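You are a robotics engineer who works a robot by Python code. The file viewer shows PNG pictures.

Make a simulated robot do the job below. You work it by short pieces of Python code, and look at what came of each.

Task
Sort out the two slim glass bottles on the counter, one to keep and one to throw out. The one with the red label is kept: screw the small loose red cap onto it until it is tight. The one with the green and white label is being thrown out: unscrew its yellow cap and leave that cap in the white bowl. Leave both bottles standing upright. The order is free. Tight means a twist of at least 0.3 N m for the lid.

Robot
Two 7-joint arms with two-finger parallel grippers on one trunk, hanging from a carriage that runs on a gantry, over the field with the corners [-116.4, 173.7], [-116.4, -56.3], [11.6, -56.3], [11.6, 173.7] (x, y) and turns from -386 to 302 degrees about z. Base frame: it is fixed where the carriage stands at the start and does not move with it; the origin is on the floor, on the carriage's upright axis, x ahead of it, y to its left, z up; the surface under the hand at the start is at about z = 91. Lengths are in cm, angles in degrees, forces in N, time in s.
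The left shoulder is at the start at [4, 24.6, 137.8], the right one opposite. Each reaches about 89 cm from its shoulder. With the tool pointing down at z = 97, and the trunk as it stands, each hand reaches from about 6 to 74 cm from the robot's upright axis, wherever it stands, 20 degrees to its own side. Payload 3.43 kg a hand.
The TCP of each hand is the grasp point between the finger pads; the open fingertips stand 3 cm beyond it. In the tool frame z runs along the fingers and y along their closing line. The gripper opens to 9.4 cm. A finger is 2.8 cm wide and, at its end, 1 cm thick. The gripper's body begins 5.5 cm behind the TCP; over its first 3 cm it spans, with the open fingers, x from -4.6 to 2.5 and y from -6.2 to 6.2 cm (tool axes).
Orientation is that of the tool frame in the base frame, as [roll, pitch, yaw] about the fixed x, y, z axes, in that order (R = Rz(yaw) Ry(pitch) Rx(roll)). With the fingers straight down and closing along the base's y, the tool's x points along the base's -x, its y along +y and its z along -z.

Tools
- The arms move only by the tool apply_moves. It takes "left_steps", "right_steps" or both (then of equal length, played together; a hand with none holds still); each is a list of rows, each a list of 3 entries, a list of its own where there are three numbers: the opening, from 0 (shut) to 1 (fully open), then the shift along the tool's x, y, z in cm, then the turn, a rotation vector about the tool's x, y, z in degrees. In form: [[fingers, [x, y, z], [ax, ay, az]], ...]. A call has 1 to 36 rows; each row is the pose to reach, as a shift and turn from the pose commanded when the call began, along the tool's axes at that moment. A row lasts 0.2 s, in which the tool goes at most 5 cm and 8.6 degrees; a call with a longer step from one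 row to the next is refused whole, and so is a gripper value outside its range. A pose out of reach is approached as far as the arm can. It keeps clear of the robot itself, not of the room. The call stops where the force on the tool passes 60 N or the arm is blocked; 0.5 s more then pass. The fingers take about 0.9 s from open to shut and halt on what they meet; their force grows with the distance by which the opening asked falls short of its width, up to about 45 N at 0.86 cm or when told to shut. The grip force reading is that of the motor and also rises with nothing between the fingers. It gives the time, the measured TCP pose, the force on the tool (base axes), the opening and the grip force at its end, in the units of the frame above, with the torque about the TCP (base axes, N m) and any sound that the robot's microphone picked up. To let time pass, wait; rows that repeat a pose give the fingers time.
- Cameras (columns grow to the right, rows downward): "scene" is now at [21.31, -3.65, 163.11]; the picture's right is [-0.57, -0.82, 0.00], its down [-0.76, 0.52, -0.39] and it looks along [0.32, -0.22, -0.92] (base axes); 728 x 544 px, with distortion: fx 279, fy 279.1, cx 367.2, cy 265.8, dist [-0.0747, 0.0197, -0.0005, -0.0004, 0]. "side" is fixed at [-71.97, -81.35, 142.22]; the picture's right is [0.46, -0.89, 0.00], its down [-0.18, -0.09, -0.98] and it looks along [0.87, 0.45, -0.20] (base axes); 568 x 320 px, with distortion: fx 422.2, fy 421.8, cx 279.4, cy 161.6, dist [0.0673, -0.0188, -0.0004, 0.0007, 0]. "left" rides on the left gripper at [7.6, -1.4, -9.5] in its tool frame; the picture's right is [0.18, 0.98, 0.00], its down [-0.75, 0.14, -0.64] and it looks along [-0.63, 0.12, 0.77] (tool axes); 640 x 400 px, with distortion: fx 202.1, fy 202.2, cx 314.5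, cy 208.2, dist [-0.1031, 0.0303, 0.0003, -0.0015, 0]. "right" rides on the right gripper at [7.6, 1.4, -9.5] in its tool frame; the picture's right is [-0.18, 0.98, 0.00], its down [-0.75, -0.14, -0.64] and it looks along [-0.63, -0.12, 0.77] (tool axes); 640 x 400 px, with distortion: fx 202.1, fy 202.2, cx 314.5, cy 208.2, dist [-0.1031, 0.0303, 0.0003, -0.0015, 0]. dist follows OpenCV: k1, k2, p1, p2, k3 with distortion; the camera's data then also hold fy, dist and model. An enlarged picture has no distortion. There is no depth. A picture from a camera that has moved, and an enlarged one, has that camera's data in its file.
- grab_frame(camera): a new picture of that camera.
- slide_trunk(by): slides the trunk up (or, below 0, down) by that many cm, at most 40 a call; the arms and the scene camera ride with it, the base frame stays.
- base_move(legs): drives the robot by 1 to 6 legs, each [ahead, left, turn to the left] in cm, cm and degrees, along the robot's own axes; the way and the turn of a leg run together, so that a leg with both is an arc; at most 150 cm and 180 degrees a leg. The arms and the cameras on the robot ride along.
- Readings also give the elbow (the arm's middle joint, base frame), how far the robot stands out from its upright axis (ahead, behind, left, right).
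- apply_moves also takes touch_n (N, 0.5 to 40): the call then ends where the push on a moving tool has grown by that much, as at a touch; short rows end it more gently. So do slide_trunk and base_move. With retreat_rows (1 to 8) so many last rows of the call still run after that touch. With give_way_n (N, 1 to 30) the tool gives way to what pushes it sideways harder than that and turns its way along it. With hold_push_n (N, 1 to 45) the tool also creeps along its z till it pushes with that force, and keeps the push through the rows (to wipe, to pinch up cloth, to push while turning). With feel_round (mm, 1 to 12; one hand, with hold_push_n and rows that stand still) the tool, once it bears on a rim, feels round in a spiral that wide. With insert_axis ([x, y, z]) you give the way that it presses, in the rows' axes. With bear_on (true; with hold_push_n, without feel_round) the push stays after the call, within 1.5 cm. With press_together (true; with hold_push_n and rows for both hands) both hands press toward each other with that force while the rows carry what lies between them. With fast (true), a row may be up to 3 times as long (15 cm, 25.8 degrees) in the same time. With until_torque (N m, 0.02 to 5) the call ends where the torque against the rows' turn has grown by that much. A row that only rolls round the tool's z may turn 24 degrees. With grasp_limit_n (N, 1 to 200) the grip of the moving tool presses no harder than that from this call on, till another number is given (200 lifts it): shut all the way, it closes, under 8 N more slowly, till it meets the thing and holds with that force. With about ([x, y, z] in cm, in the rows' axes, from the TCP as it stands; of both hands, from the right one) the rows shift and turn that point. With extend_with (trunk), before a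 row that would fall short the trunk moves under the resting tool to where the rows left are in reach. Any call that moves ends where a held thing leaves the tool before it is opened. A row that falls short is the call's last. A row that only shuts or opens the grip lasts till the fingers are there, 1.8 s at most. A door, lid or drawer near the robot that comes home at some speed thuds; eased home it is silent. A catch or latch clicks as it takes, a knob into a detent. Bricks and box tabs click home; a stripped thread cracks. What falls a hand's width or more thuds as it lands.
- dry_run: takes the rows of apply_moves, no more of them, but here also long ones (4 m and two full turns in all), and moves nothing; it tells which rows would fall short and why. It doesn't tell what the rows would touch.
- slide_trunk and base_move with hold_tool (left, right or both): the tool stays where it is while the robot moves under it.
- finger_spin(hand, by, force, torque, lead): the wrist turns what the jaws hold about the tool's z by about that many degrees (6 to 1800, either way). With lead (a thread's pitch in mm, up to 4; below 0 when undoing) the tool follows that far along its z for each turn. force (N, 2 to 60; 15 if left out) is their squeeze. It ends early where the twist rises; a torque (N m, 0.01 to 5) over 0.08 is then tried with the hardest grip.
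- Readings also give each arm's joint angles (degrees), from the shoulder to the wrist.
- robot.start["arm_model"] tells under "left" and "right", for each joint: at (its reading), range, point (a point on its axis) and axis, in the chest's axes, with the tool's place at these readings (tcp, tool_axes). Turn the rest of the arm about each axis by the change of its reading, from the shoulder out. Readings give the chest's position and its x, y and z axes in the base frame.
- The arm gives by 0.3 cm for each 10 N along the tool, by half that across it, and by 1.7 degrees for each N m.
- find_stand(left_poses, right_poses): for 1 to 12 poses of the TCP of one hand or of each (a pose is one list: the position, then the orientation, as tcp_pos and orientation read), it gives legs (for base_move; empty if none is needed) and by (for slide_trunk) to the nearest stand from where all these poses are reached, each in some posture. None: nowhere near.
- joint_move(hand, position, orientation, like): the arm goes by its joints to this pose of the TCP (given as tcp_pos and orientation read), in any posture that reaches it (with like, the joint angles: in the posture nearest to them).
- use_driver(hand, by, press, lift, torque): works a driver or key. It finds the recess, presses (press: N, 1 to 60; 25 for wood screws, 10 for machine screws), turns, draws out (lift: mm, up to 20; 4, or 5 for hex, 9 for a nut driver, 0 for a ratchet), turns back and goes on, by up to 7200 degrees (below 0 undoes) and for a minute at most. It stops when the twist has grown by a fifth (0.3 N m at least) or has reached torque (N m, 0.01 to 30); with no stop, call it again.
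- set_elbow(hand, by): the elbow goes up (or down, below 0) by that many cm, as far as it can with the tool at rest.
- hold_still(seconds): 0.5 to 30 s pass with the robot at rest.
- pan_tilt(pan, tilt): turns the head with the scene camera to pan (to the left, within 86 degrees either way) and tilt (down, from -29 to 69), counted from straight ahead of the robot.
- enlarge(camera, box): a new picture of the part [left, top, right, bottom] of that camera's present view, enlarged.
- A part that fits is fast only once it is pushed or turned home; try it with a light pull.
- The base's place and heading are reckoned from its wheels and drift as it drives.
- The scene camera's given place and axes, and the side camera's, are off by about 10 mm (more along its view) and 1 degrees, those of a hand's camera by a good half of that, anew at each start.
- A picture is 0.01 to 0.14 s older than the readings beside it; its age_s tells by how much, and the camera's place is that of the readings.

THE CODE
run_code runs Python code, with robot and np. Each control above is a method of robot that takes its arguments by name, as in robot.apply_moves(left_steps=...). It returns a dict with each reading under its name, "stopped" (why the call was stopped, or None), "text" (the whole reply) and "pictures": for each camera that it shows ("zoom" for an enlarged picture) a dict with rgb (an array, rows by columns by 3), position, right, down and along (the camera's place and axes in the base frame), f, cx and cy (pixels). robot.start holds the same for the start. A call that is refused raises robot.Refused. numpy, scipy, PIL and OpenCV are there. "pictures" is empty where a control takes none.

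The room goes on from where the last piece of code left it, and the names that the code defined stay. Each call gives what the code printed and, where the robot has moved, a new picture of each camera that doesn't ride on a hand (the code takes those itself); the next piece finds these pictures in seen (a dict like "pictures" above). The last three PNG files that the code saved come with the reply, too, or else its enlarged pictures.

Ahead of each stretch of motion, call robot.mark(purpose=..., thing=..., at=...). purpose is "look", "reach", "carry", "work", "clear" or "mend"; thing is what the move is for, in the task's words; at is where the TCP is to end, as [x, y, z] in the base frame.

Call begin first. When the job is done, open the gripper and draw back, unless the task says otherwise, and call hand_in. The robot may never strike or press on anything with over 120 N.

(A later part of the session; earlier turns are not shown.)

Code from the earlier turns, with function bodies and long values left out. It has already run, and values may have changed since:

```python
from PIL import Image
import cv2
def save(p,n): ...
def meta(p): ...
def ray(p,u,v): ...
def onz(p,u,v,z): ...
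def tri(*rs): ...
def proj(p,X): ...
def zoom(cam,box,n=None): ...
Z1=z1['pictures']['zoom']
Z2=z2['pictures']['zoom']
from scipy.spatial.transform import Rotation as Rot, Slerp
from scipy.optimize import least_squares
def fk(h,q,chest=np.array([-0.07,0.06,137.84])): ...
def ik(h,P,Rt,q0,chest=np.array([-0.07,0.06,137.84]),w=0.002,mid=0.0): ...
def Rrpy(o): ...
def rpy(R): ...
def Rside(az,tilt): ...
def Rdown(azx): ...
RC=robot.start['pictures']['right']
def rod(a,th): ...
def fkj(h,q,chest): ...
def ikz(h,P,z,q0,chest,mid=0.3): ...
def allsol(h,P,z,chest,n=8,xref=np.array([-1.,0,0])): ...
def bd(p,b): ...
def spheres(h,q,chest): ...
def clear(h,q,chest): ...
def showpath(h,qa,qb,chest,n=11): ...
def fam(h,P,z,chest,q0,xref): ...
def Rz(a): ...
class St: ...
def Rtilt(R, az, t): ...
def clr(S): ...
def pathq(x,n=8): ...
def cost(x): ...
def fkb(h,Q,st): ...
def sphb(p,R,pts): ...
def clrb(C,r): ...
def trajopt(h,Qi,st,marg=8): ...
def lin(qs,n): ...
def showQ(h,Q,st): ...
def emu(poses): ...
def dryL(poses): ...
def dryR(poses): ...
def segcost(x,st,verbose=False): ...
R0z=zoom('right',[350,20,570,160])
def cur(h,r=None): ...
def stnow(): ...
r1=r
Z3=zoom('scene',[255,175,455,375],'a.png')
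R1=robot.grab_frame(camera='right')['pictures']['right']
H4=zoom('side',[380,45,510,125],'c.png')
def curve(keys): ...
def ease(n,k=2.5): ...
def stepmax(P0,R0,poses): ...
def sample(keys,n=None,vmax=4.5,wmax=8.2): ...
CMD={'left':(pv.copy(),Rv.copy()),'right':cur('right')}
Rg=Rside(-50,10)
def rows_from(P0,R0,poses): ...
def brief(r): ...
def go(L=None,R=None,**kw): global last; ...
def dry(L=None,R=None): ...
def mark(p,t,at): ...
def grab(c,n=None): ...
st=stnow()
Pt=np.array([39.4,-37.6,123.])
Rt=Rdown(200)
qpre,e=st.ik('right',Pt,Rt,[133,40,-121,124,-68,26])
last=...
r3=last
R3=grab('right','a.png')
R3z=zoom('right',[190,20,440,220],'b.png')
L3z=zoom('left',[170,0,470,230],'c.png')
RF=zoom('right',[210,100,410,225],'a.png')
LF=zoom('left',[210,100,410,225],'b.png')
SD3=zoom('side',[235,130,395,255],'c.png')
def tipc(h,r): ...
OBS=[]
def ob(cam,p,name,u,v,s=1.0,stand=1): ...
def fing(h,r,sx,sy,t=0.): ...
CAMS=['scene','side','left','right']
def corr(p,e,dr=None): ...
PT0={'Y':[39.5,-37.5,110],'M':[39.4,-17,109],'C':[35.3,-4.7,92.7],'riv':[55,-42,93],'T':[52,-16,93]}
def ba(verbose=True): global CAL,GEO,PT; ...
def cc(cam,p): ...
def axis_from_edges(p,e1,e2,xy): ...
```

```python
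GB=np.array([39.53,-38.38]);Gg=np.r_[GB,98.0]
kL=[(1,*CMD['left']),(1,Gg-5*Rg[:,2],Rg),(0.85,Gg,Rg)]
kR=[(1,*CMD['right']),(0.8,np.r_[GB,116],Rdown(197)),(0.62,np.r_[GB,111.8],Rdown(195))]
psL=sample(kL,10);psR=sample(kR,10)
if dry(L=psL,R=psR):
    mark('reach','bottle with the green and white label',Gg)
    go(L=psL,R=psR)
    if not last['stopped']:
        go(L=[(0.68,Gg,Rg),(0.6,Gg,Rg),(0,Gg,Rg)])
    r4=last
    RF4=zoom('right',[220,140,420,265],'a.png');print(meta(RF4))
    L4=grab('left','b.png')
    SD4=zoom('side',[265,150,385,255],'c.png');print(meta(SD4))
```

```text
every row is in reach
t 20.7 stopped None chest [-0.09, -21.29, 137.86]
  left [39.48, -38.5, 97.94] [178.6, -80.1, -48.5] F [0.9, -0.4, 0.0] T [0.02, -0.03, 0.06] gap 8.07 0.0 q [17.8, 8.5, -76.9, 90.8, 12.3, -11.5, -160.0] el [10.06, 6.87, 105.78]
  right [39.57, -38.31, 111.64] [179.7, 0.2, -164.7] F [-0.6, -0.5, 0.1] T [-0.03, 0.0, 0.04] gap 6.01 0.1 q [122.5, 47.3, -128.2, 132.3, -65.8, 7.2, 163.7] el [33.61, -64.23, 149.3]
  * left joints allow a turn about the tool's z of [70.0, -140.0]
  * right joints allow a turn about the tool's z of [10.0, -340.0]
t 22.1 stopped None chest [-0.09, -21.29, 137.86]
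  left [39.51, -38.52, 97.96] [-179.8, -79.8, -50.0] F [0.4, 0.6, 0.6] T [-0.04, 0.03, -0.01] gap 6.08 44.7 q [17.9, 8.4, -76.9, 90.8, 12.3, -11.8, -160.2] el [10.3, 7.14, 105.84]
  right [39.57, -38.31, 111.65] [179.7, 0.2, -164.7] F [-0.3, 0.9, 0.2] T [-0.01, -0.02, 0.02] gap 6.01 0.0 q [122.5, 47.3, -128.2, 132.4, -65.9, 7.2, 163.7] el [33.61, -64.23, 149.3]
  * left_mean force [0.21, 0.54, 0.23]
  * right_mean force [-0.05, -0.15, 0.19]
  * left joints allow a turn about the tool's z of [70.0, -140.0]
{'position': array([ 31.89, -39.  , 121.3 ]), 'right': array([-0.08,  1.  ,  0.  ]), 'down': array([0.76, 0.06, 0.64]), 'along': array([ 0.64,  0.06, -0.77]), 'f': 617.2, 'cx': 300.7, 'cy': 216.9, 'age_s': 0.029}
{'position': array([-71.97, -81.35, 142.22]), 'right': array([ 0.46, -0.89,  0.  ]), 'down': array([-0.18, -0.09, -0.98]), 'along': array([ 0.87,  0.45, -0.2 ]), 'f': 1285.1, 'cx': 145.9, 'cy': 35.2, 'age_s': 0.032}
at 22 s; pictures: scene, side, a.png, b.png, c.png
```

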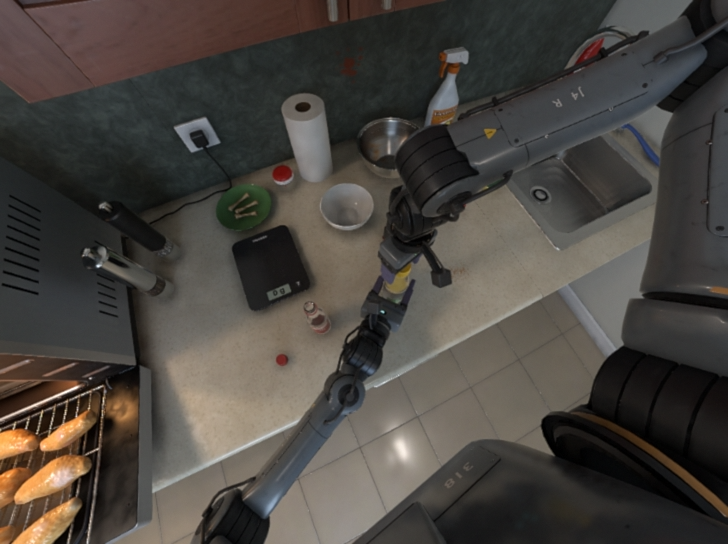

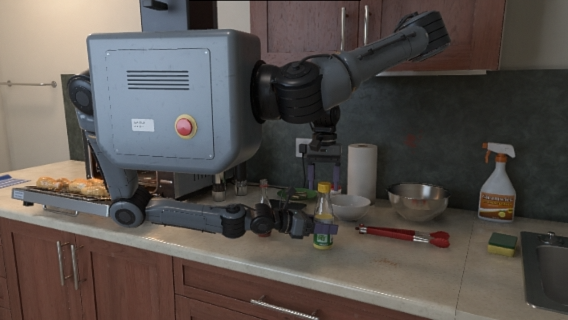

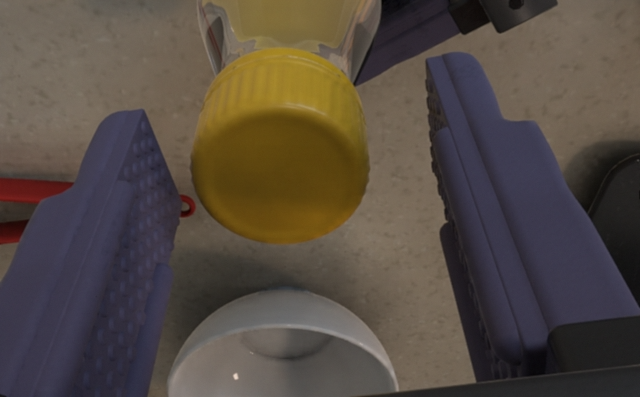

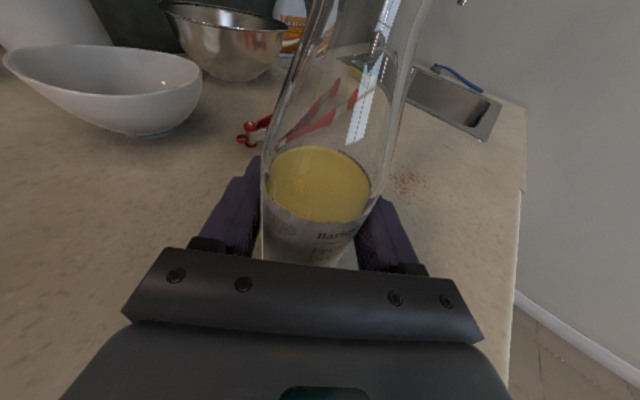

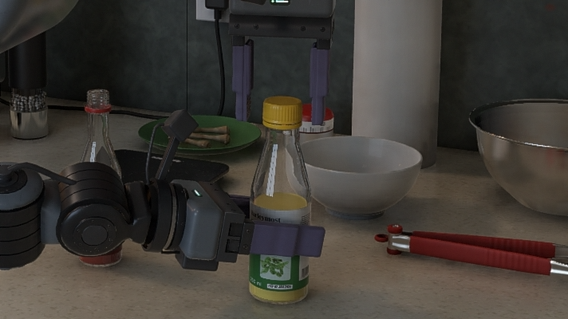

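```python
def circ(c,r,n=90): 
    a=np.linspace(0,2*np.pi,n);return np.array(c)+r*np.stack([np.cos(a),np.sin(a),0*a],1)
def overlay(cam,p,items,n,sc=2):
    im=cv2.resize(np.asarray(p['rgb']).astype(np.uint8),None,fx=sc,fy=sc,interpolation=cv2.INTER_CUBIC);im=(255*(im/255.)**0.75).astype(np.uint8)
    for X,col in items:
        for u,v in proj(cc(cam,p),X): cv2.circle(im,(int(round((u+.5)*sc-.5)),int(round((v+.5)*sc-.5))),1 if len(X)>20 else 3,col,-1)
    Image.fromarray(im).save(n)
P,R=cur('right');c=P+R@np.array([0,0,1.2])
tips=np.array([fing('right',last,sx,sy)(GEO) for sx in (1,-1) for sy in (1,-1)])
overlay('right',RF4,[(circ([c[0],c[1],110.35],1.88),(0,255,0)),(circ([c[0],c[1],108.5],1.88),(0,255,255)),(tips,(255,0,0))],'a.png')
overlay('side',SD4,[(circ([c[0],c[1],110.35],1.88),(0,255,0)),(circ([c[0],c[1],108.5],1.88),(0,255,255)),(tips,(255,0,0)),(circ([c[0],c[1],90.8],2.9),(0,255,0))],'b.png')
```

```text
at 22 s; pictures: a.png, b.png
```

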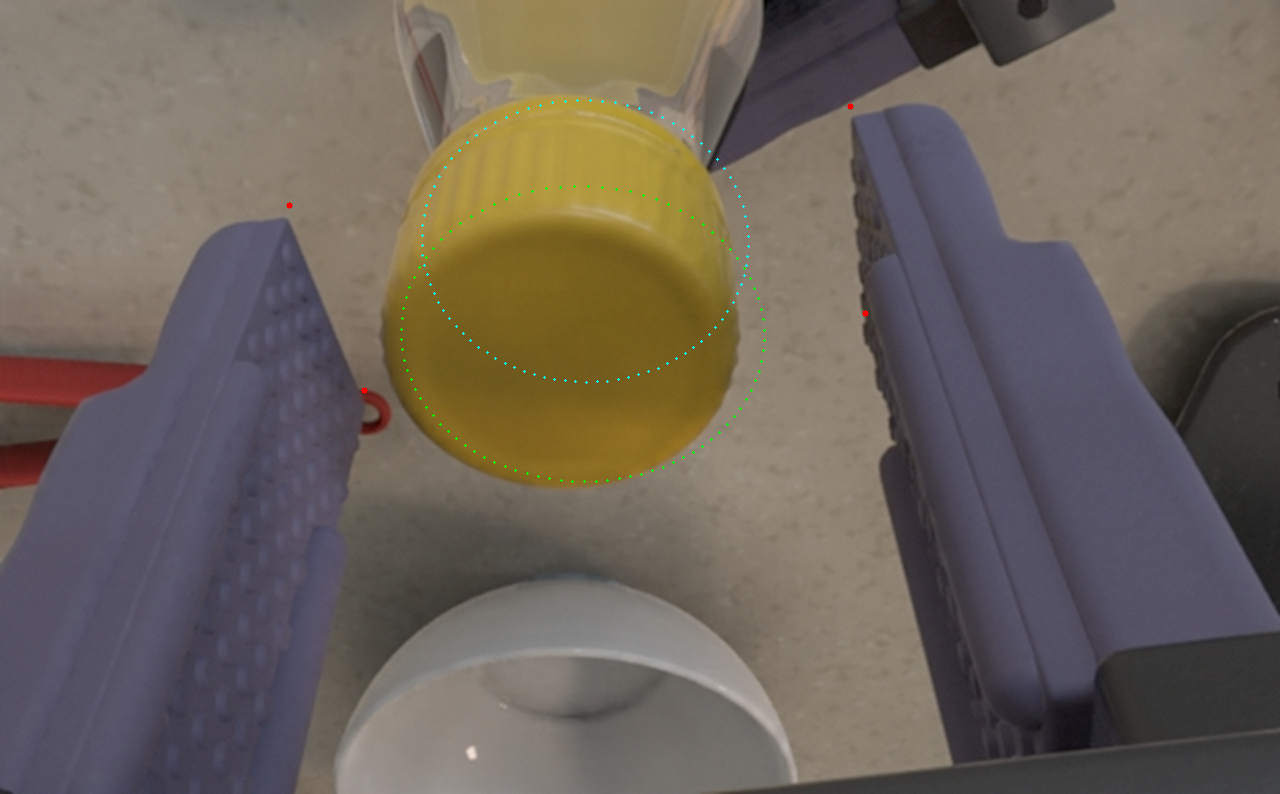

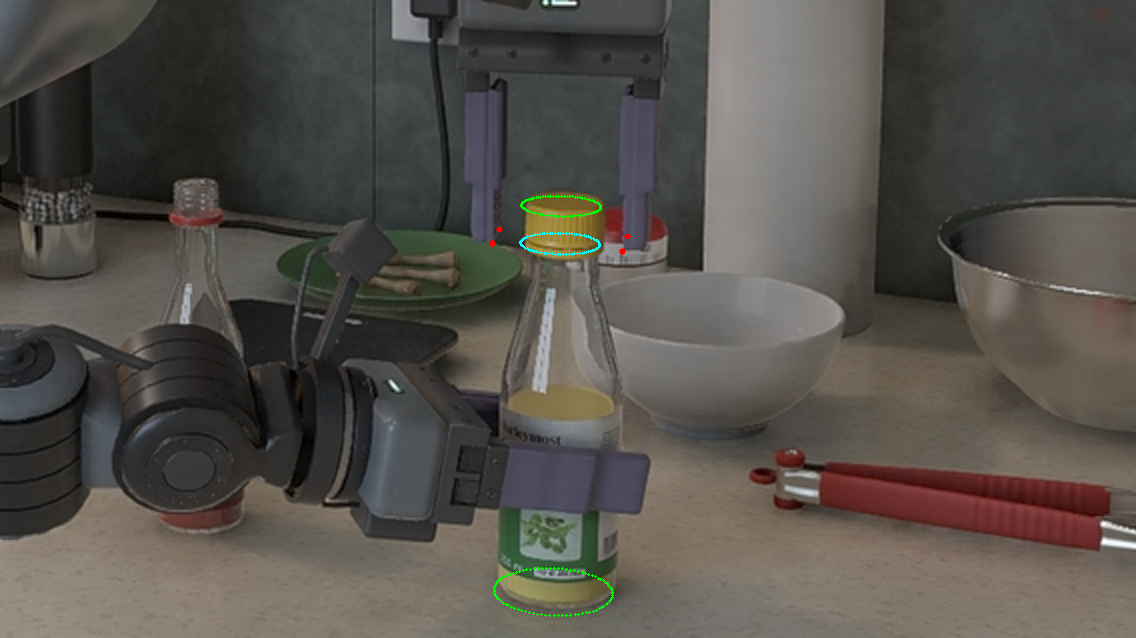

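```python
Pc=np.array([39.56,-38.56,111.8]);az=195
mark('reach','yellow cap',Pc)
go(R=[(0.48,Pc,Rdown(az)),(0.38,Pc,Rdown(az)),(0,Pc,Rdown(az))])
RF5=zoom('right',[220,140,420,265],'a.png')
def turnrows(P,az,angs,pitch,g=0):
    return [(g,P+[0,0,pitch*a/360],Rdown(az+a)) for a in angs]
if not last['stopped'] and np.linalg.norm(last['right_contact_force'])<8:
    mark('work','yellow cap',Pc)
    go(R=turnrows(Pc,az,[3,8,15,24,33,40],0.3));az+=40
    RF6=zoom('right',[220,140,420,265],'b.png');L6=grab('left','c.png')
```

```text
t 23.3 stopped None chest [-0.09, -21.3, 137.86]
  left [39.52, -38.52, 97.96] [-179.9, -79.9, -49.9] F [-0.4, 0.2, 0.0] T [0.01, 0.01, 0.05] gap 6.08 44.4 q [17.9, 8.4, -76.9, 90.8, 12.3, -11.9, -160.2] el [10.3, 7.14, 105.84]
  right [39.6, -38.47, 111.83] [179.9, -0.1, -165.0] F [-0.3, 0.3, -0.5] T [0.0, -0.02, 0.0] gap 3.59 43.9 q [122.5, 47.5, -128.3, 132.3, -66.2, 7.4, 163.8] el [33.31, -64.61, 149.36]
  * left_mean force [0.32, -0.29, -0.18]
  * right_mean force [-0.16, 0.59, 0.29]
  * right joints allow a turn about the tool's z of [10.0, -330.0]
t 24.9 stopped None chest [-0.07, -21.51, 137.84]
  left [39.53, -38.4, 98.04] [179.5, -79.7, -49.4] F [-0.3, -1.4, 0.4] T [0.01, 0.08, 0.05] gap 6.08 43.8 q [17.8, 8.4, -76.9, 90.6, 12.3, -11.8, -160.1] el [10.27, 7.34, 105.86]
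  right [39.62, -38.45, 111.87] [180.0, 0.2, -125.1] F [0.9, 0.5, 0.3] T [-0.02, -0.02, -0.05] gap 3.59 44.0 q [120.2, 48.6, -125.4, 132.2, -68.2, 6.6, 123.6] el [33.73, -64.71, 148.66]
  * right joints allow a turn about the tool's z of [50.0, -290.0]
at 25 s; pictures: scene, side, a.png, b.png, c.png
```

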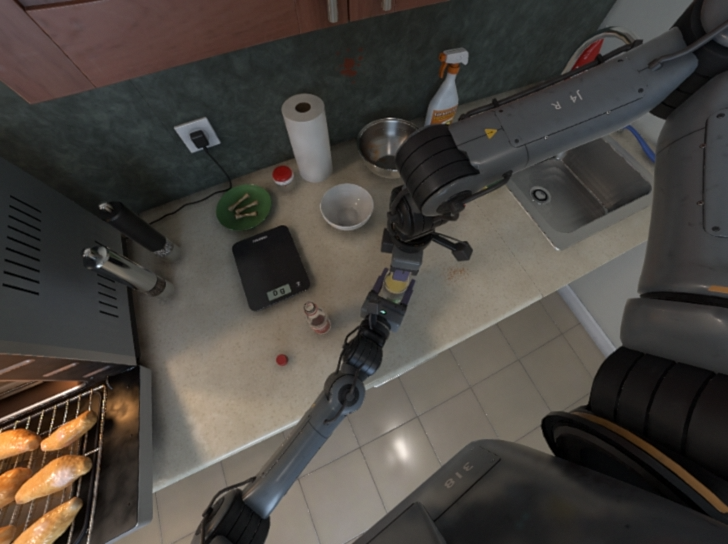

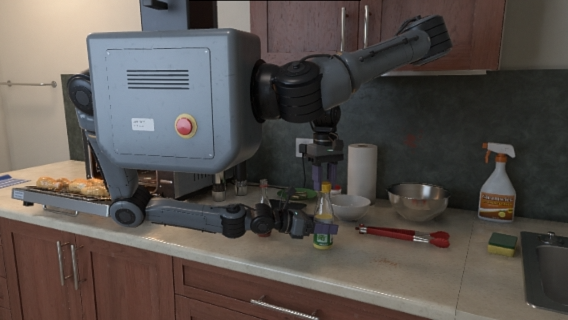

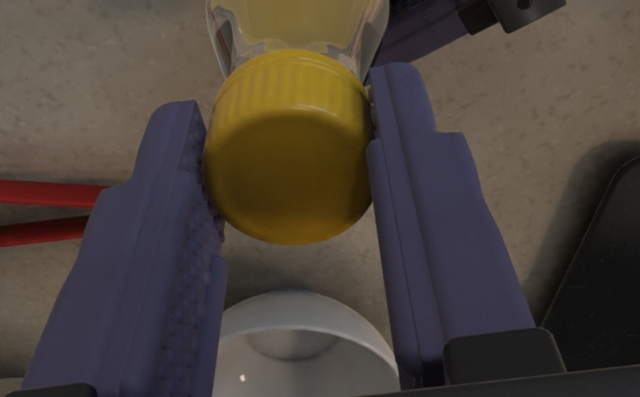

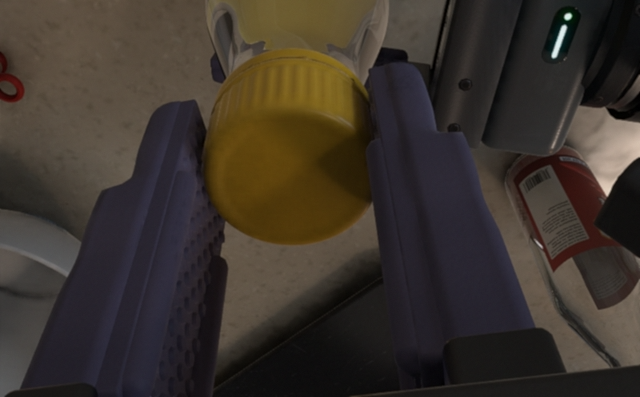

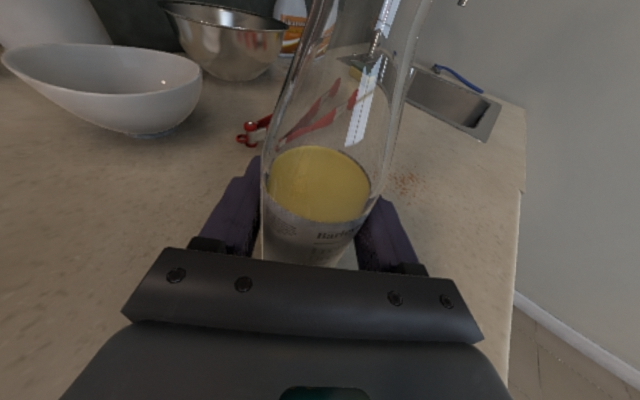

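```python
Pc=CMD['right'][0].copy()
ps=turnrows(Pc,az,280*ease(15),0.3)
Pe=ps[-1][1]+[0,0,0.25];ps+=[(0,Pe,ps[-1][2])]*3
if dry(R=ps):
    mark('work','yellow cap',Pe)
    go(R=ps);az+=280
    RF7=zoom('right',[220,140,420,265],'a.png');SD7=zoom('side',[280,165,370,215],'b.png')
```

```text
every row is in reach
t 28.5 stopped None chest [-0.15, -21.47, 137.67]
  left [39.49, -38.42, 98.02] [179.2, -80.0, -49.1] F [0.7, -0.4, -0.1] T [-0.15, 0.01, 0.03] gap 6.08 43.9 q [17.8, 8.4, -76.9, 90.8, 12.3, -11.7, -160.1] el [9.97, 7.25, 105.79]
  right [39.43, -38.51, 112.4] [-179.8, 0.2, 155.2] F [0.7, 0.0, 0.0] T [-0.01, -0.04, 0.01] gap 3.59 44.2 q [122.5, 47.8, -126.7, 132.5, -67.7, 8.1, -156.1] el [33.49, -64.52, 149.58]
  * left_mean force [0.03, -0.43, 0.28]
  * right_mean force [0.13, 0.18, -0.17]
  * right joints allow a turn about the tool's z of [330.0, -10.0]
at 29 s; pictures: scene, side, a.png, b.png
```

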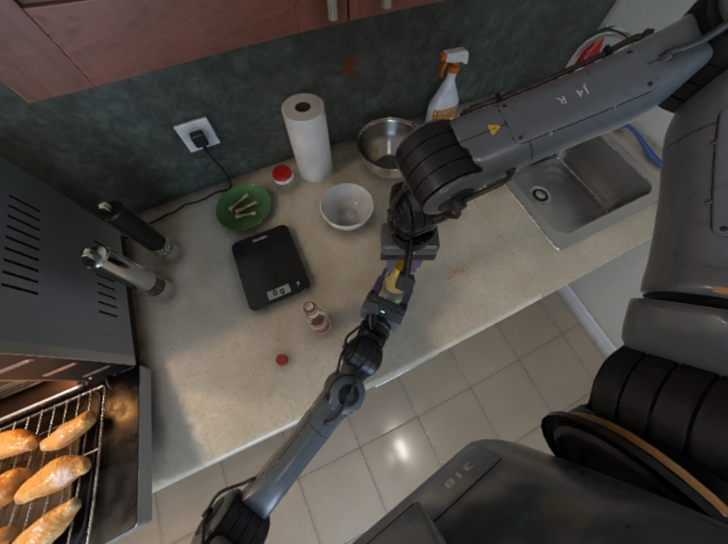

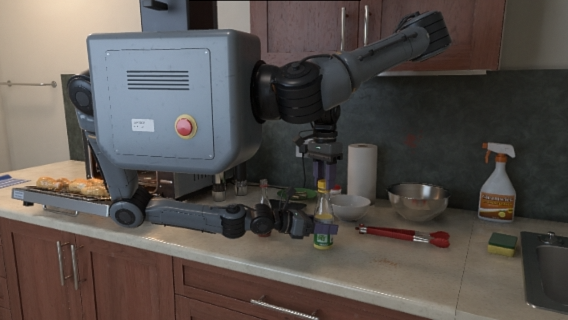

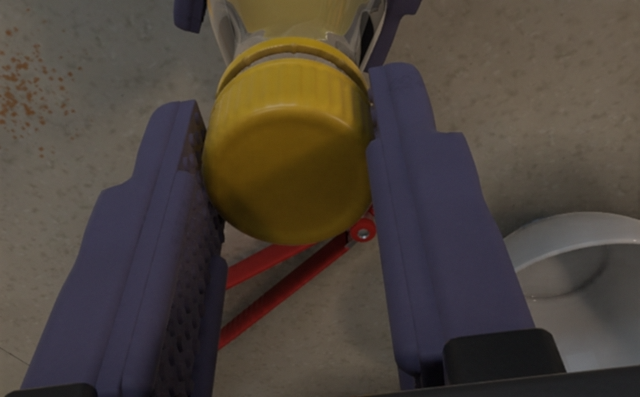

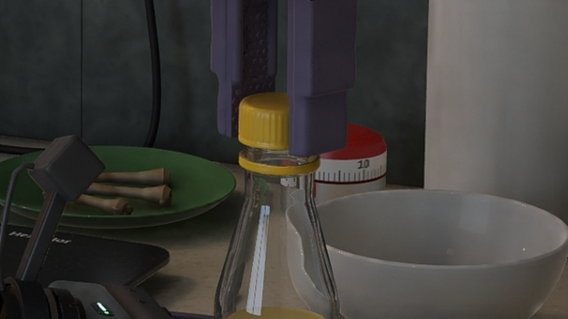

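```python
P,R=CMD['right']
mark('carry','yellow cap',P+[0,0,2.6])
go(R=[(0,P+[0,0,d],R) for d in (0.3,0.7,1.2,1.7,2.2,2.6)],touch_n=7)
def fitcircle(obs,c0,r0):
    def res(x):
        o=[]
        for cam,p,pts in obs:
            uv=proj(cc(cam,p),circ(x[:3],x[3],1441))
            for q in pts: o.append(cv2.pointPolygonTest(uv.astype(np.float32).reshape(-1,1,2),(float(q[0]),float(q[1])),True))
        return np.array(o)
    s=least_squares(res,np.r_[c0,r0],diff_step=1e-4);return s.x,s.fun.round(1)
print(fitcircle([('scene',Z3,[(272,85),(414,80),(343,25),(345,140)]),('side',Z2,[(507,117),(443,96),(443,136)]),('left',L3z,[(175,128),(20,91),(100,146)])],[67,-37,97],7.4))
print(onz(cc('scene',Z3),346,112,91.6),onz(cc('scene',Z3),315,112,91.6))
SD8=zoom('side',[280,160,380,225],'a.png')
```

```text
t 30.1 stopped None chest [-0.15, -21.47, 137.67]
  left [39.49, -38.41, 98.02] [179.2, -80.0, -49.1] F [-0.1, 0.2, -1.0] T [-0.14, 0.0, -0.04] gap 6.08 43.7 q [17.8, 8.4, -76.9, 90.8, 12.3, -11.7, -160.1] el [9.97, 7.25, 105.79]
  right [39.64, -38.49, 114.92] [-179.8, 0.2, 155.2] F [-0.2, -1.2, 0.1] T [-0.01, -0.01, 0.0] gap 3.59 44.1 q [125.7, 48.7, -124.7, 133.1, -70.0, 12.1, -155.8] el [32.32, -64.75, 150.44]
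  * right joints allow a turn about the tool's z of [330.0, -20.0]
(array([ 66.72, -37.43,  97.7 ,   7.4 ]), array([-0.7,  0.2,  1.3,  0.4, -0.8,  0.2, -1.4, -0.1, -0.3,  1. ]))
[ 66.85 -37.41  91.6 ] [ 68.29 -34.25  91.6 ]
at 30 s; pictures: scene, side, a.png
```

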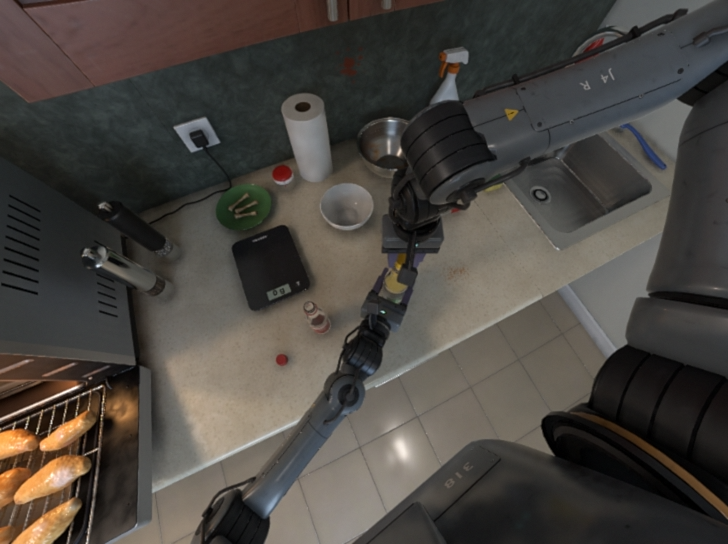

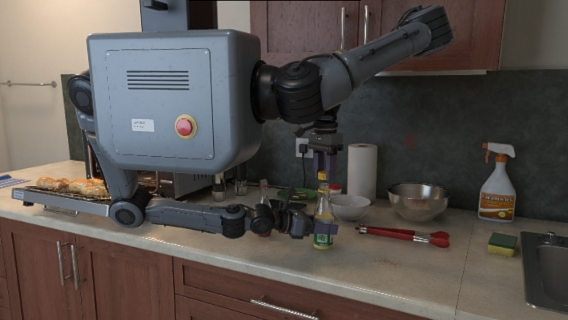

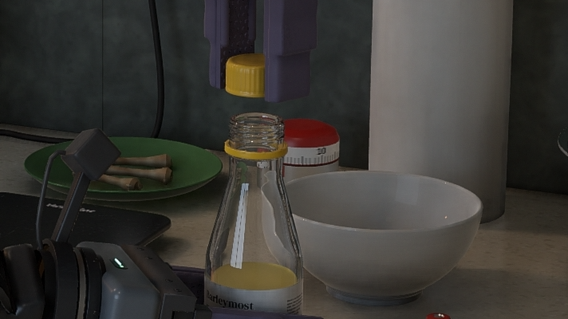

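```python
P,R=CMD['right'];Rb=Rdown(140)
kR=[(0,P,R),(0,[49,-38.2,113.5],Rdown(152)),(0,[60,-37.7,107],Rdown(145)),(0,[66,-37.4,101.5],Rb),(0,[66.8,-37.4,96.6],Rb)]
psR=sample(kR,16)
Pw=Gg-15*Rg[:,2]
psL=[(1,*CMD['left'])]*5+sample([(1,*CMD['left']),(1,Pw,Rg)],11)
st=stnow();q=last['right_joint angles']
for g,p_,R_ in psR[::3]:
    q,e=st.ik('right',p_,R_,q);print(p_,q.round(),e,st.clear('right',q,('green',)))
if dry(L=psL+psL[-1:],R=psR+[(0,[66.8,-37.4,94.4],Rb)]):
    mark('carry','yellow cap',[66.8,-37.4,95])
    go(L=psL,R=psR)
    R9=grab('right','a.png')
```

```text
[ 40.4  -38.53 114.9 ] [ 125.   49. -124.  131.  -71.   12. -157.] 0.0 ('red', 12.8)
[ 47.22 -38.27 113.92] [ 121.   44. -125.  117.  -69.   14. -165.] 0.0 ('cab', 10.8)
[ 54.07 -37.98 111.23] [ 114.   39. -124.  100.  -68.   15. -171.] 0.0 ('cab', 4.8)
[ 60.34 -37.68 106.75] [ 104.   32. -122.   81.  -67.   15. -177.] 0.0 ('cab', 3.2)
[ 65.95 -37.4  101.64] [  93.   23. -120.   56.  -67.   18.  176.] 0.0 ('cab', 6.1)
[ 66.8 -37.4  96.6] [  85.   19. -116.   44.  -66.   16.  170.] 0.0 ('counter', 2.2)
every row is in reach
t 33.6 stopped None chest [-0.13, -21.34, 137.99]
  left [30.05, -26.99, 100.63] [179.3, -80.0, -49.1] F [0.4, -0.1, 0.1] T [0.0, 0.01, -0.02] gap 9.37 0.1 q [9.9, 31.9, -79.1, 116.7, 17.3, -12.2, -163.9] el [2.82, 19.74, 108.55]
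  right [66.75, -37.25, 96.43] [179.8, -0.2, 139.9] F [0.5, 0.2, -0.3] T [-0.02, 0.0, -0.01] gap 3.59 44.6 q [92.7, 15.7, -140.2, 52.8, -48.1, 29.8, -172.6] el [41.91, -46.64, 137.14]
  * left joints allow a turn about the tool's z of [10.0, -360.0]
  * right joints allow a turn about the tool's z of [360.0, 0.0]
at 34 s; pictures: scene, side, a.png
```

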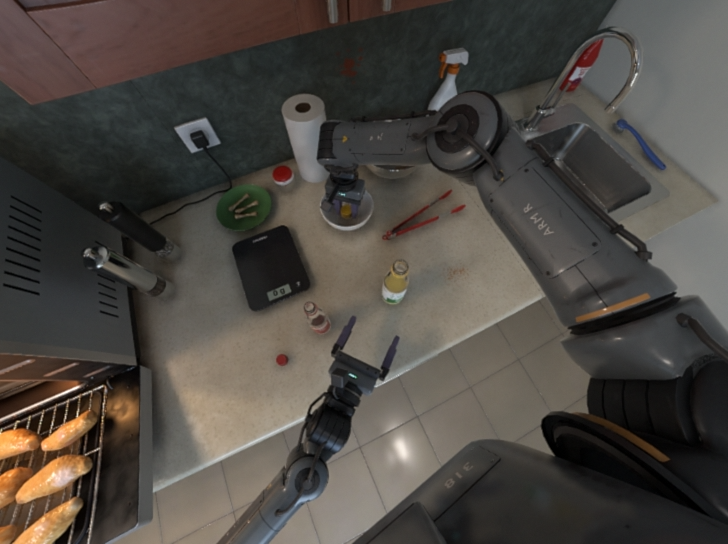

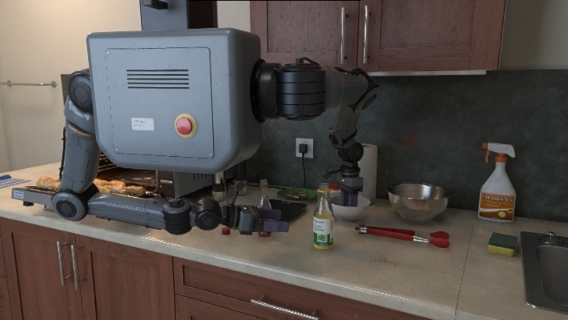

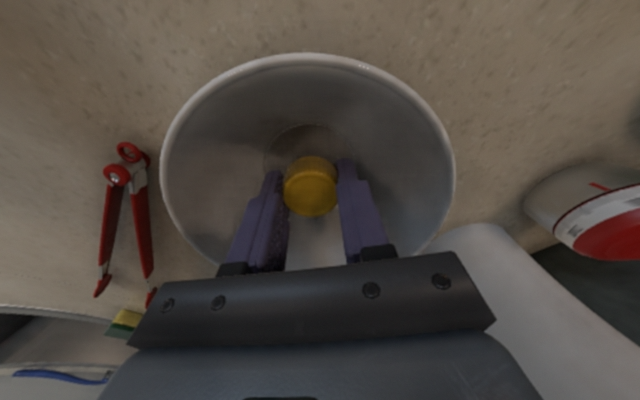

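```python
P,R=CMD['right']
ps=[(0,P-[0,0,d],Rdown(140-min(4,3*d))) for d in (0.45,0.9,1.2,1.4,1.6,1.8,2.0,2.2,2.4)]
mark('carry','yellow cap',ps[-1][1])
go(R=ps,touch_n=2.5)
R10=zoom('right',[200,110,420,250],'a.png')
```

```text
t 35.7 stopped stopped in row 8 (right hand): the force on the tool changed by as much as was asked; the commanded pose now lies on the row's line, as far along as the tool got chest [-0.12, -21.34, 137.99]
  left [30.07, -27.0, 100.61] [179.2, -79.9, -49.2] F [-0.8, -0.7, -0.2] T [-0.03, 0.02, 0.02] gap 9.37 0.0 q [10.0, 31.9, -79.1, 116.7, 17.2, -12.2, -163.8] el [2.82, 19.74, 108.55]
  right [66.9, -37.4, 94.98] [-179.8, -0.1, 136.1] F [0.7, 0.0, 0.8] T [0.03, -0.02, 0.0] gap 3.59 43.6 q [89.8, 14.3, -140.2, 48.8, -48.0, 30.3, -170.0] el [41.93, -45.89, 135.22]
  * right joints allow a turn about the tool's z of [360.0, 0.0]
  * stopped in row 8 (right hand) the force on the tool changed by as much as was asked; the commanded pose now lies on the row's line, as far along as the tool got
at 36 s; pictures: scene, side, a.png
```

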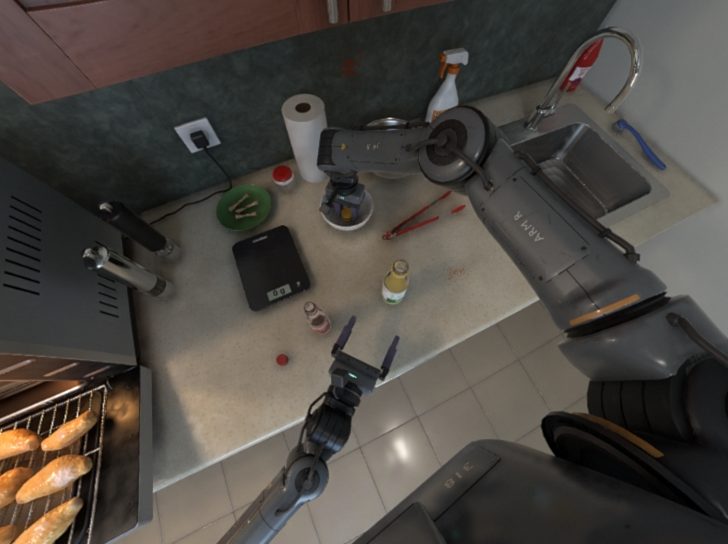

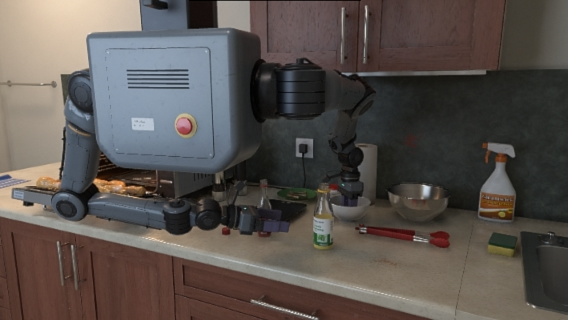

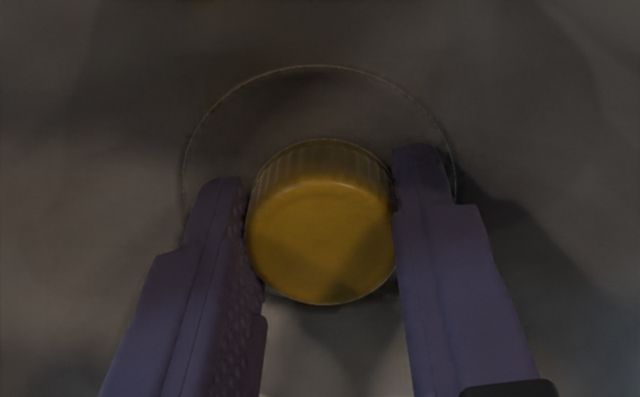

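```python
P,R=CMD['right'];CP=PT['C'].copy();Rp=Rdown(172)
P1=P+[0,0,0.15]
kR=[(0.48,P1,R),(0.48,[66,-37,101.5],Rdown(137)),(0.5,[60,-28,106],Rdown(143)),(0.52,[48,-10.5,107],Rdown(158)),(0.52,[37.5,-6.2,103],Rdown(170)),(0.52,[CP[0],CP[1],98],Rp)]
psR=sample(kR,20)
st=stnow();q=last['right_joint angles']
for g,p_,R_ in psR[1::3]:
    q,e=st.ik('right',p_,R_,q);print(p_,q.round(),e,st.clear('right',q,('counter',)))
if dry(R=psR+[(0.5,[CP[0],CP[1],94],Rp),(0.5,[CP[0],CP[1],114],Rp),(0.5,[39.5,-18.5,113],Rdown(180))]):
    mark('clear','yellow cap',P1)
    go(R=[(0.48,P1,R)]*3)
    if last['right_finger_gap']>4.1:
        mark('reach','red cap',psR[-1][1])
        go(R=psR);r11=last
        RF11=zoom('right',[230,100,410,212],'a.png');SD11=zoom('side',[195,165,300,245],'b.png');SC11=zoom('scene',[300,170,420,260],'c.png')
```

```text
[ 66.6  -37.28  98.87] [  88.   20. -118.   49.  -67.   17.  176.] 0.0 ('cab', 8.0)
[ 63.25 -33.14 104.62] [  98.   22. -121.   67.  -66.   17. -174.] 0.0 ('cab', 4.0)
[ 57.92 -24.61 106.33] [ 102.   16. -121.   78.  -65.   17. -164.] 0.0 ('cab', 5.0)
[ 52.91 -15.96 106.86] [ 103.    6. -120.   80.  -64.   18. -157.] 0.0 ('red', 6.4)
[ 46.76  -9.73 106.91] [ 104.   -2. -118.   83.  -63.   17. -155.] 0.0 ('red', 1.0)
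[ 38.08  -6.25 103.53] [  99.   -7. -115.   90.  -64.    9. -152.] 0.0 ('red', 2.0)
[35.56 -6.61 98.  ] [  90.   -8. -115.   89.  -65.    1. -156.] 0.0 ('red', 1.0)
every row is in reach
t 36.9 stopped None chest [-0.12, -21.32, 137.99]
  left [30.07, -26.98, 100.62] [179.2, -79.9, -49.2] F [0.4, 0.9, 0.4] T [0.0, -0.02, 0.01] gap 9.37 0.2 q [10.0, 31.9, -79.1, 116.7, 17.2, -12.2, -163.8] el [2.82, 19.74, 108.55]
  right [66.79, -37.36, 95.02] [-179.8, -0.2, 136.1] F [0.2, 0.8, 0.2] T [-0.04, 0.03, -0.01] gap 4.41 0.0 q [90.1, 14.6, -140.0, 49.6, -48.1, 29.9, -169.8] el [41.93, -45.61, 135.4]
  * left_mean force [-0.09, -0.04, -0.03]
  * right_mean force [0.3, 0.48, -0.68]
  * right joints allow a turn about the tool's z of [360.0, 0.0]
t 41.4 stopped None chest [-0.13, -21.33, 137.99]
  left [30.06, -27.0, 100.62] [179.1, -79.9, -49.1] F [0.5, -0.3, 0.1] T [0.01, 0.01, 0.0] gap 9.37 0.0 q [10.0, 31.9, -79.1, 116.7, 17.2, -12.2, -163.8] el [2.82, 19.74, 108.55]
  right [35.31, -6.56, 97.6] [180.0, 0.0, 171.6] F [-0.8, 0.8, -0.2] T [0.0, 0.0, 0.02] gap 4.8 0.1 q [97.5, -11.9, -124.2, 90.6, -54.2, 7.0, -149.4] el [38.32, -30.18, 140.58]
  * right joints allow a turn about the tool's z of [330.0, -30.0]
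at 41 s; pictures: scene, side, a.png, b.png, c.png
```

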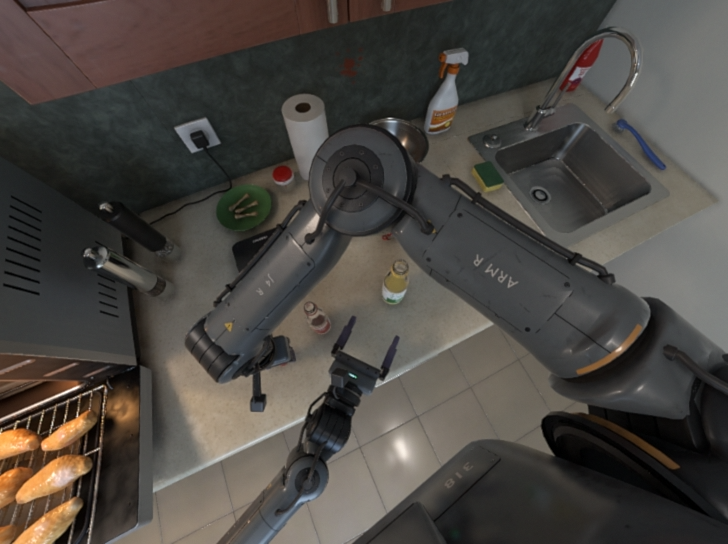

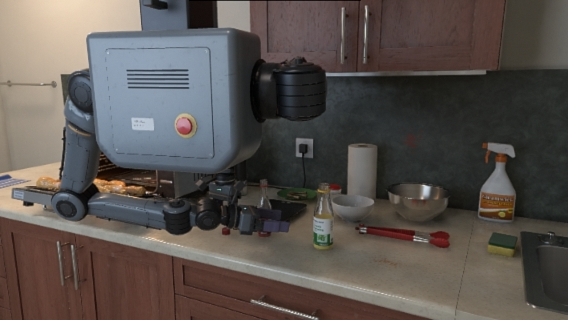

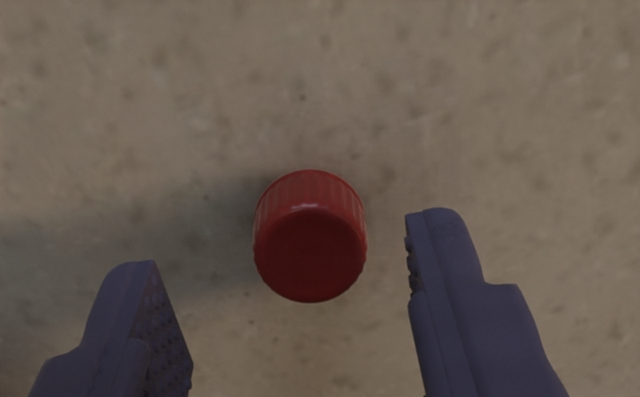

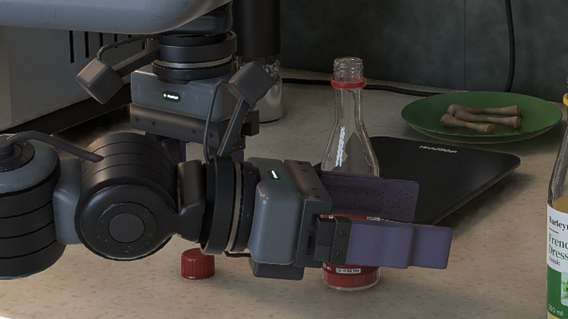

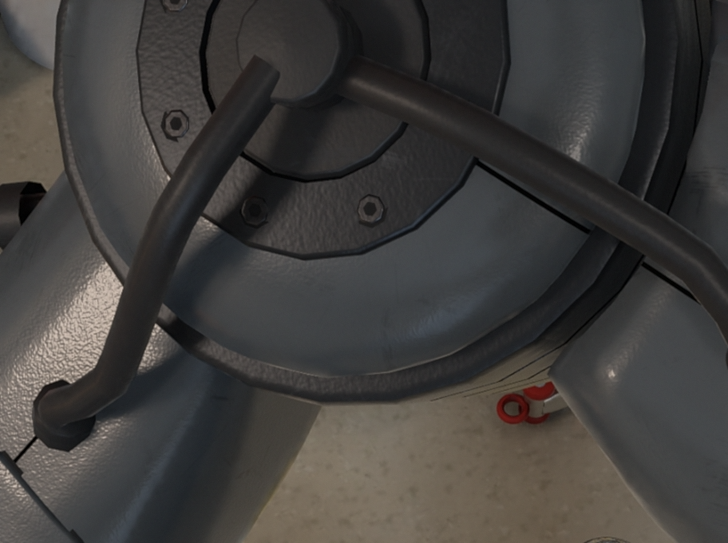

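```python
MB=np.array([[-0.1845,0.9828,0],[-0.7540,-0.1416,-0.6414],[-0.6304,-0.1183,0.7672]]).T;u_,_,v_=np.linalg.svd(MB);MB=u_@v_
ms=[]
for p,r in ((RC,robot.start),(R1,r1),(RF,r3),(RF4,r4),(RF11,r11)):
    P,R=cur('right',r);ms.append(R.T@(p['position']-P));B=np.stack([p['right'],p['down'],p['along']],1)
    print(ms[-1],np.degrees(Rot.from_matrix(R.T@B@MB.T).as_rotvec()))
MP=np.mean(ms,0)
def redmask(p,thr=1.9):
    im=cv2.GaussianBlur(np.asarray(p['rgb']).astype(np.float32),(0,0),1);return (im[...,0]+2)/(im[...,1]+2)>thr
def outline(mask,seed):
    n,lab=cv2.connectedComponents(mask.astype(np.uint8));m=(lab==lab[seed[1],seed[0]]).astype(np.uint8)
    c=max(cv2.findContours(m,cv2.RETR_EXTERNAL,cv2.CHAIN_APPROX_NONE)[0],key=len)[:,0];return c.astype(float)
def capmodel(c,r,h,b=0.2):
    c=np.array(c,float);return np.vstack([circ(c-[0,0,h],r,120)]+[circ(c-[0,0,b*(1-np.sin(a))],r-b*(1-np.cos(a)),120) for a in np.linspace(0,np.pi/2,4)])
def sild(cam,p,X,pts):
    H=cv2.convexHull(proj(cc(cam,p),X).astype(np.float32));return np.array([cv2.pointPolygonTest(H,(float(u),float(v)),True)-0.5 for u,v in pts])
for sx,sy,u,v in ((1,-1,144,109),(1,1,425.5,59)): ob('right',RF4,fing('right',r4,sx,sy),u,v,2)
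for sx,sy,u,v in ((1,-1,154,260),(1,1,405,214),(-1,-1,193,363)): ob('right',RF11,fing('right',r11,sx,sy),u,v,2)
ob('right',RF11,'C',310,258,2.5);ob('side',SD11,'C',198,255,1.5);ob('side',SD11,'M',348.5,61,1)
ob('right',RF7,'riv',363,234,2)
ba()
o1=outline(redmask(RF11,1.6),(310,250))[::4];o2=outline(redmask(SD11,1.8),(198,265));o2=o2[o2[:,1]>254][::2]
s=least_squares(lambda x:np.r_[sild('right',RF11,capmodel(x[:3],x[3],x[4]),o1),0.7*sild('side',SD11,capmodel(x[:3],x[3],x[4]),o2)],[35.56,-6.6,92.6,1.38,1.8],diff_step=1e-3)
print(s.x,s.fun.std());CAPF=s.x
P,R=cur('right');print('in tool',R.T@(s.x[:3]-P))
tips=np.array([fing('right',last,sx,sy)(GEO) for sx in (1,-1) for sy in (1,-1)])
overlay('right',RF11,[(capmodel(s.x[:3],*s.x[3:]),(0,255,0)),(tips,(255,0,0))],'a.png')
```

```text
[ 7.67  1.4  -9.59] [-0.06 -0.03  0.  ]
[ 7.61  1.24 -9.42] [-0.04 -0.09 -0.12]
[ 7.62  1.42 -9.44] [ 0.16 -0.05 -0.02]
[ 7.56  1.41 -9.67] [0.1  0.04 0.  ]
[ 7.59  1.35 -9.51] [ 0.08 -0.03 -0.04]
scene [ 0.4  -0.02  1.13  0.64  0.58  0.19]
side [-0.13  0.59  0.51 -0.07  0.05  0.1 ]
left [ 0.16 -0.14  0.4   0.43 -0.13 -0.37]
right [ 0.41 -0.32  0.48 -0.22 -0.75  0.25]
drift [ 0.05 -0.05 -0.06] geo [1.32 0.1  2.98]
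Y [ 39.54 -38.33 110.52] +- [0.07 0.05 0.13]
M [ 39.62 -18.38 109.08] +- [0.1  0.08 0.14]
C [35.8  -6.36 92.4 ] +- [0.1  0.06 0.18]
riv [ 55.36 -45.47  93.89] +- [0.15 0.1  0.16]
T [ 52.14 -16.86  92.81] +- [0.15 0.11 0.25]
res [0.9 0.1 0.7 0.5 0.4 0.6 0.1 0.6 0.6 0.7 1.  0.7 1.9 1.  1.7 0.4 0.7 1.9 1.6 0.3 0.2 0.1 0.3 0.5 0.8 0.4 1.5 2.3 0.2 0.2 0.7 1.4 1.  0.9 1.  0.2 0.5 0.9 0.4
 0.3 0.3 1.9 1.9 0.7 1.  0.8 0.6 0.6 0.3 0.9]
[35.62 -6.26 92.76  1.31  1.89] 1.1343045971849381
in tool [-0.26  0.34  4.84]
at 41 s; pictures: a.png
```

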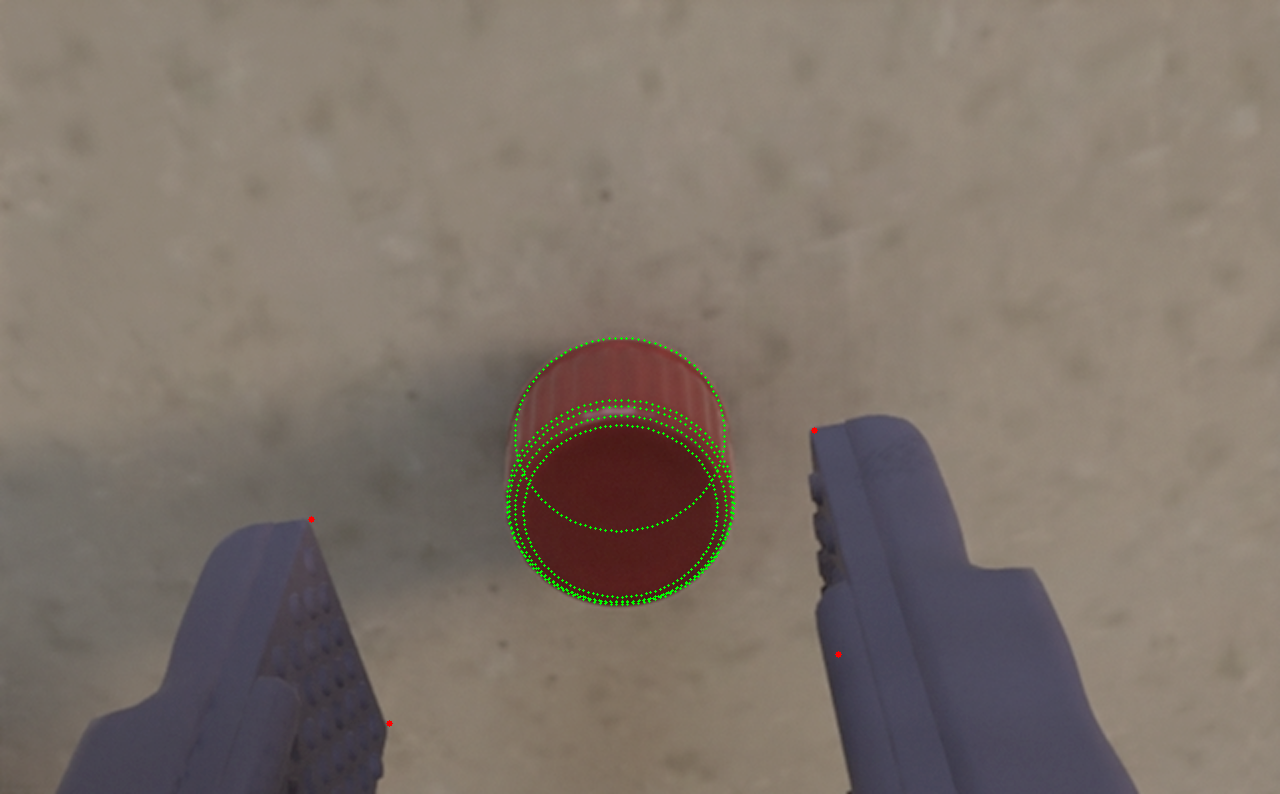

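```python
Pm,_=cur('right');CMD['right']=(Pm,CMD['right'][1])
P,R=CMD['right'];Pg=P+R@np.array([-0.3,0.33,3.35])
ps=[(0.5,P+R@np.array([-0.15,0.17,0.8]),R),(0.46,P+R@np.array([-0.28,0.3,2.0]),R),(0.43,Pg+[0,0,0.4],R),(0.4,Pg,R),(0.36,Pg,R),(0.3,Pg,R),(0.25,Pg,R),(0,Pg,R)]
mark('reach','red cap',Pg)
go(R=ps);r12=last
RF12=zoom('right',[230,130,410,242],'a.png');SD12=zoom('side',[195,195,285,245],'b.png')
```

```text
t 43.9 stopped None chest [-0.13, -21.34, 137.99]
  left [30.06, -27.0, 100.61] [179.2, -79.9, -49.1] F [0.0, 0.3, -0.3] T [-0.01, -0.02, -0.01] gap 9.37 0.1 q [10.0, 31.9, -79.1, 116.7, 17.2, -12.2, -163.8] el [2.82, 19.74, 108.55]
  right [35.76, -6.35, 94.37] [179.9, 0.3, 171.6] F [-0.3, 0.1, 0.2] T [-0.02, -0.01, 0.01] gap 2.63 44.7 q [93.7, -13.7, -127.4, 86.1, -52.1, 5.7, -151.3] el [38.01, -29.35, 138.02]
  * left_mean force [-0.26, -0.01, 0.07]
  * right_mean force [0.11, 0.1, 0.06]
  * right joints allow a turn about the tool's z of [340.0, -30.0]
at 44 s; pictures: scene, side, a.png, b.png
```

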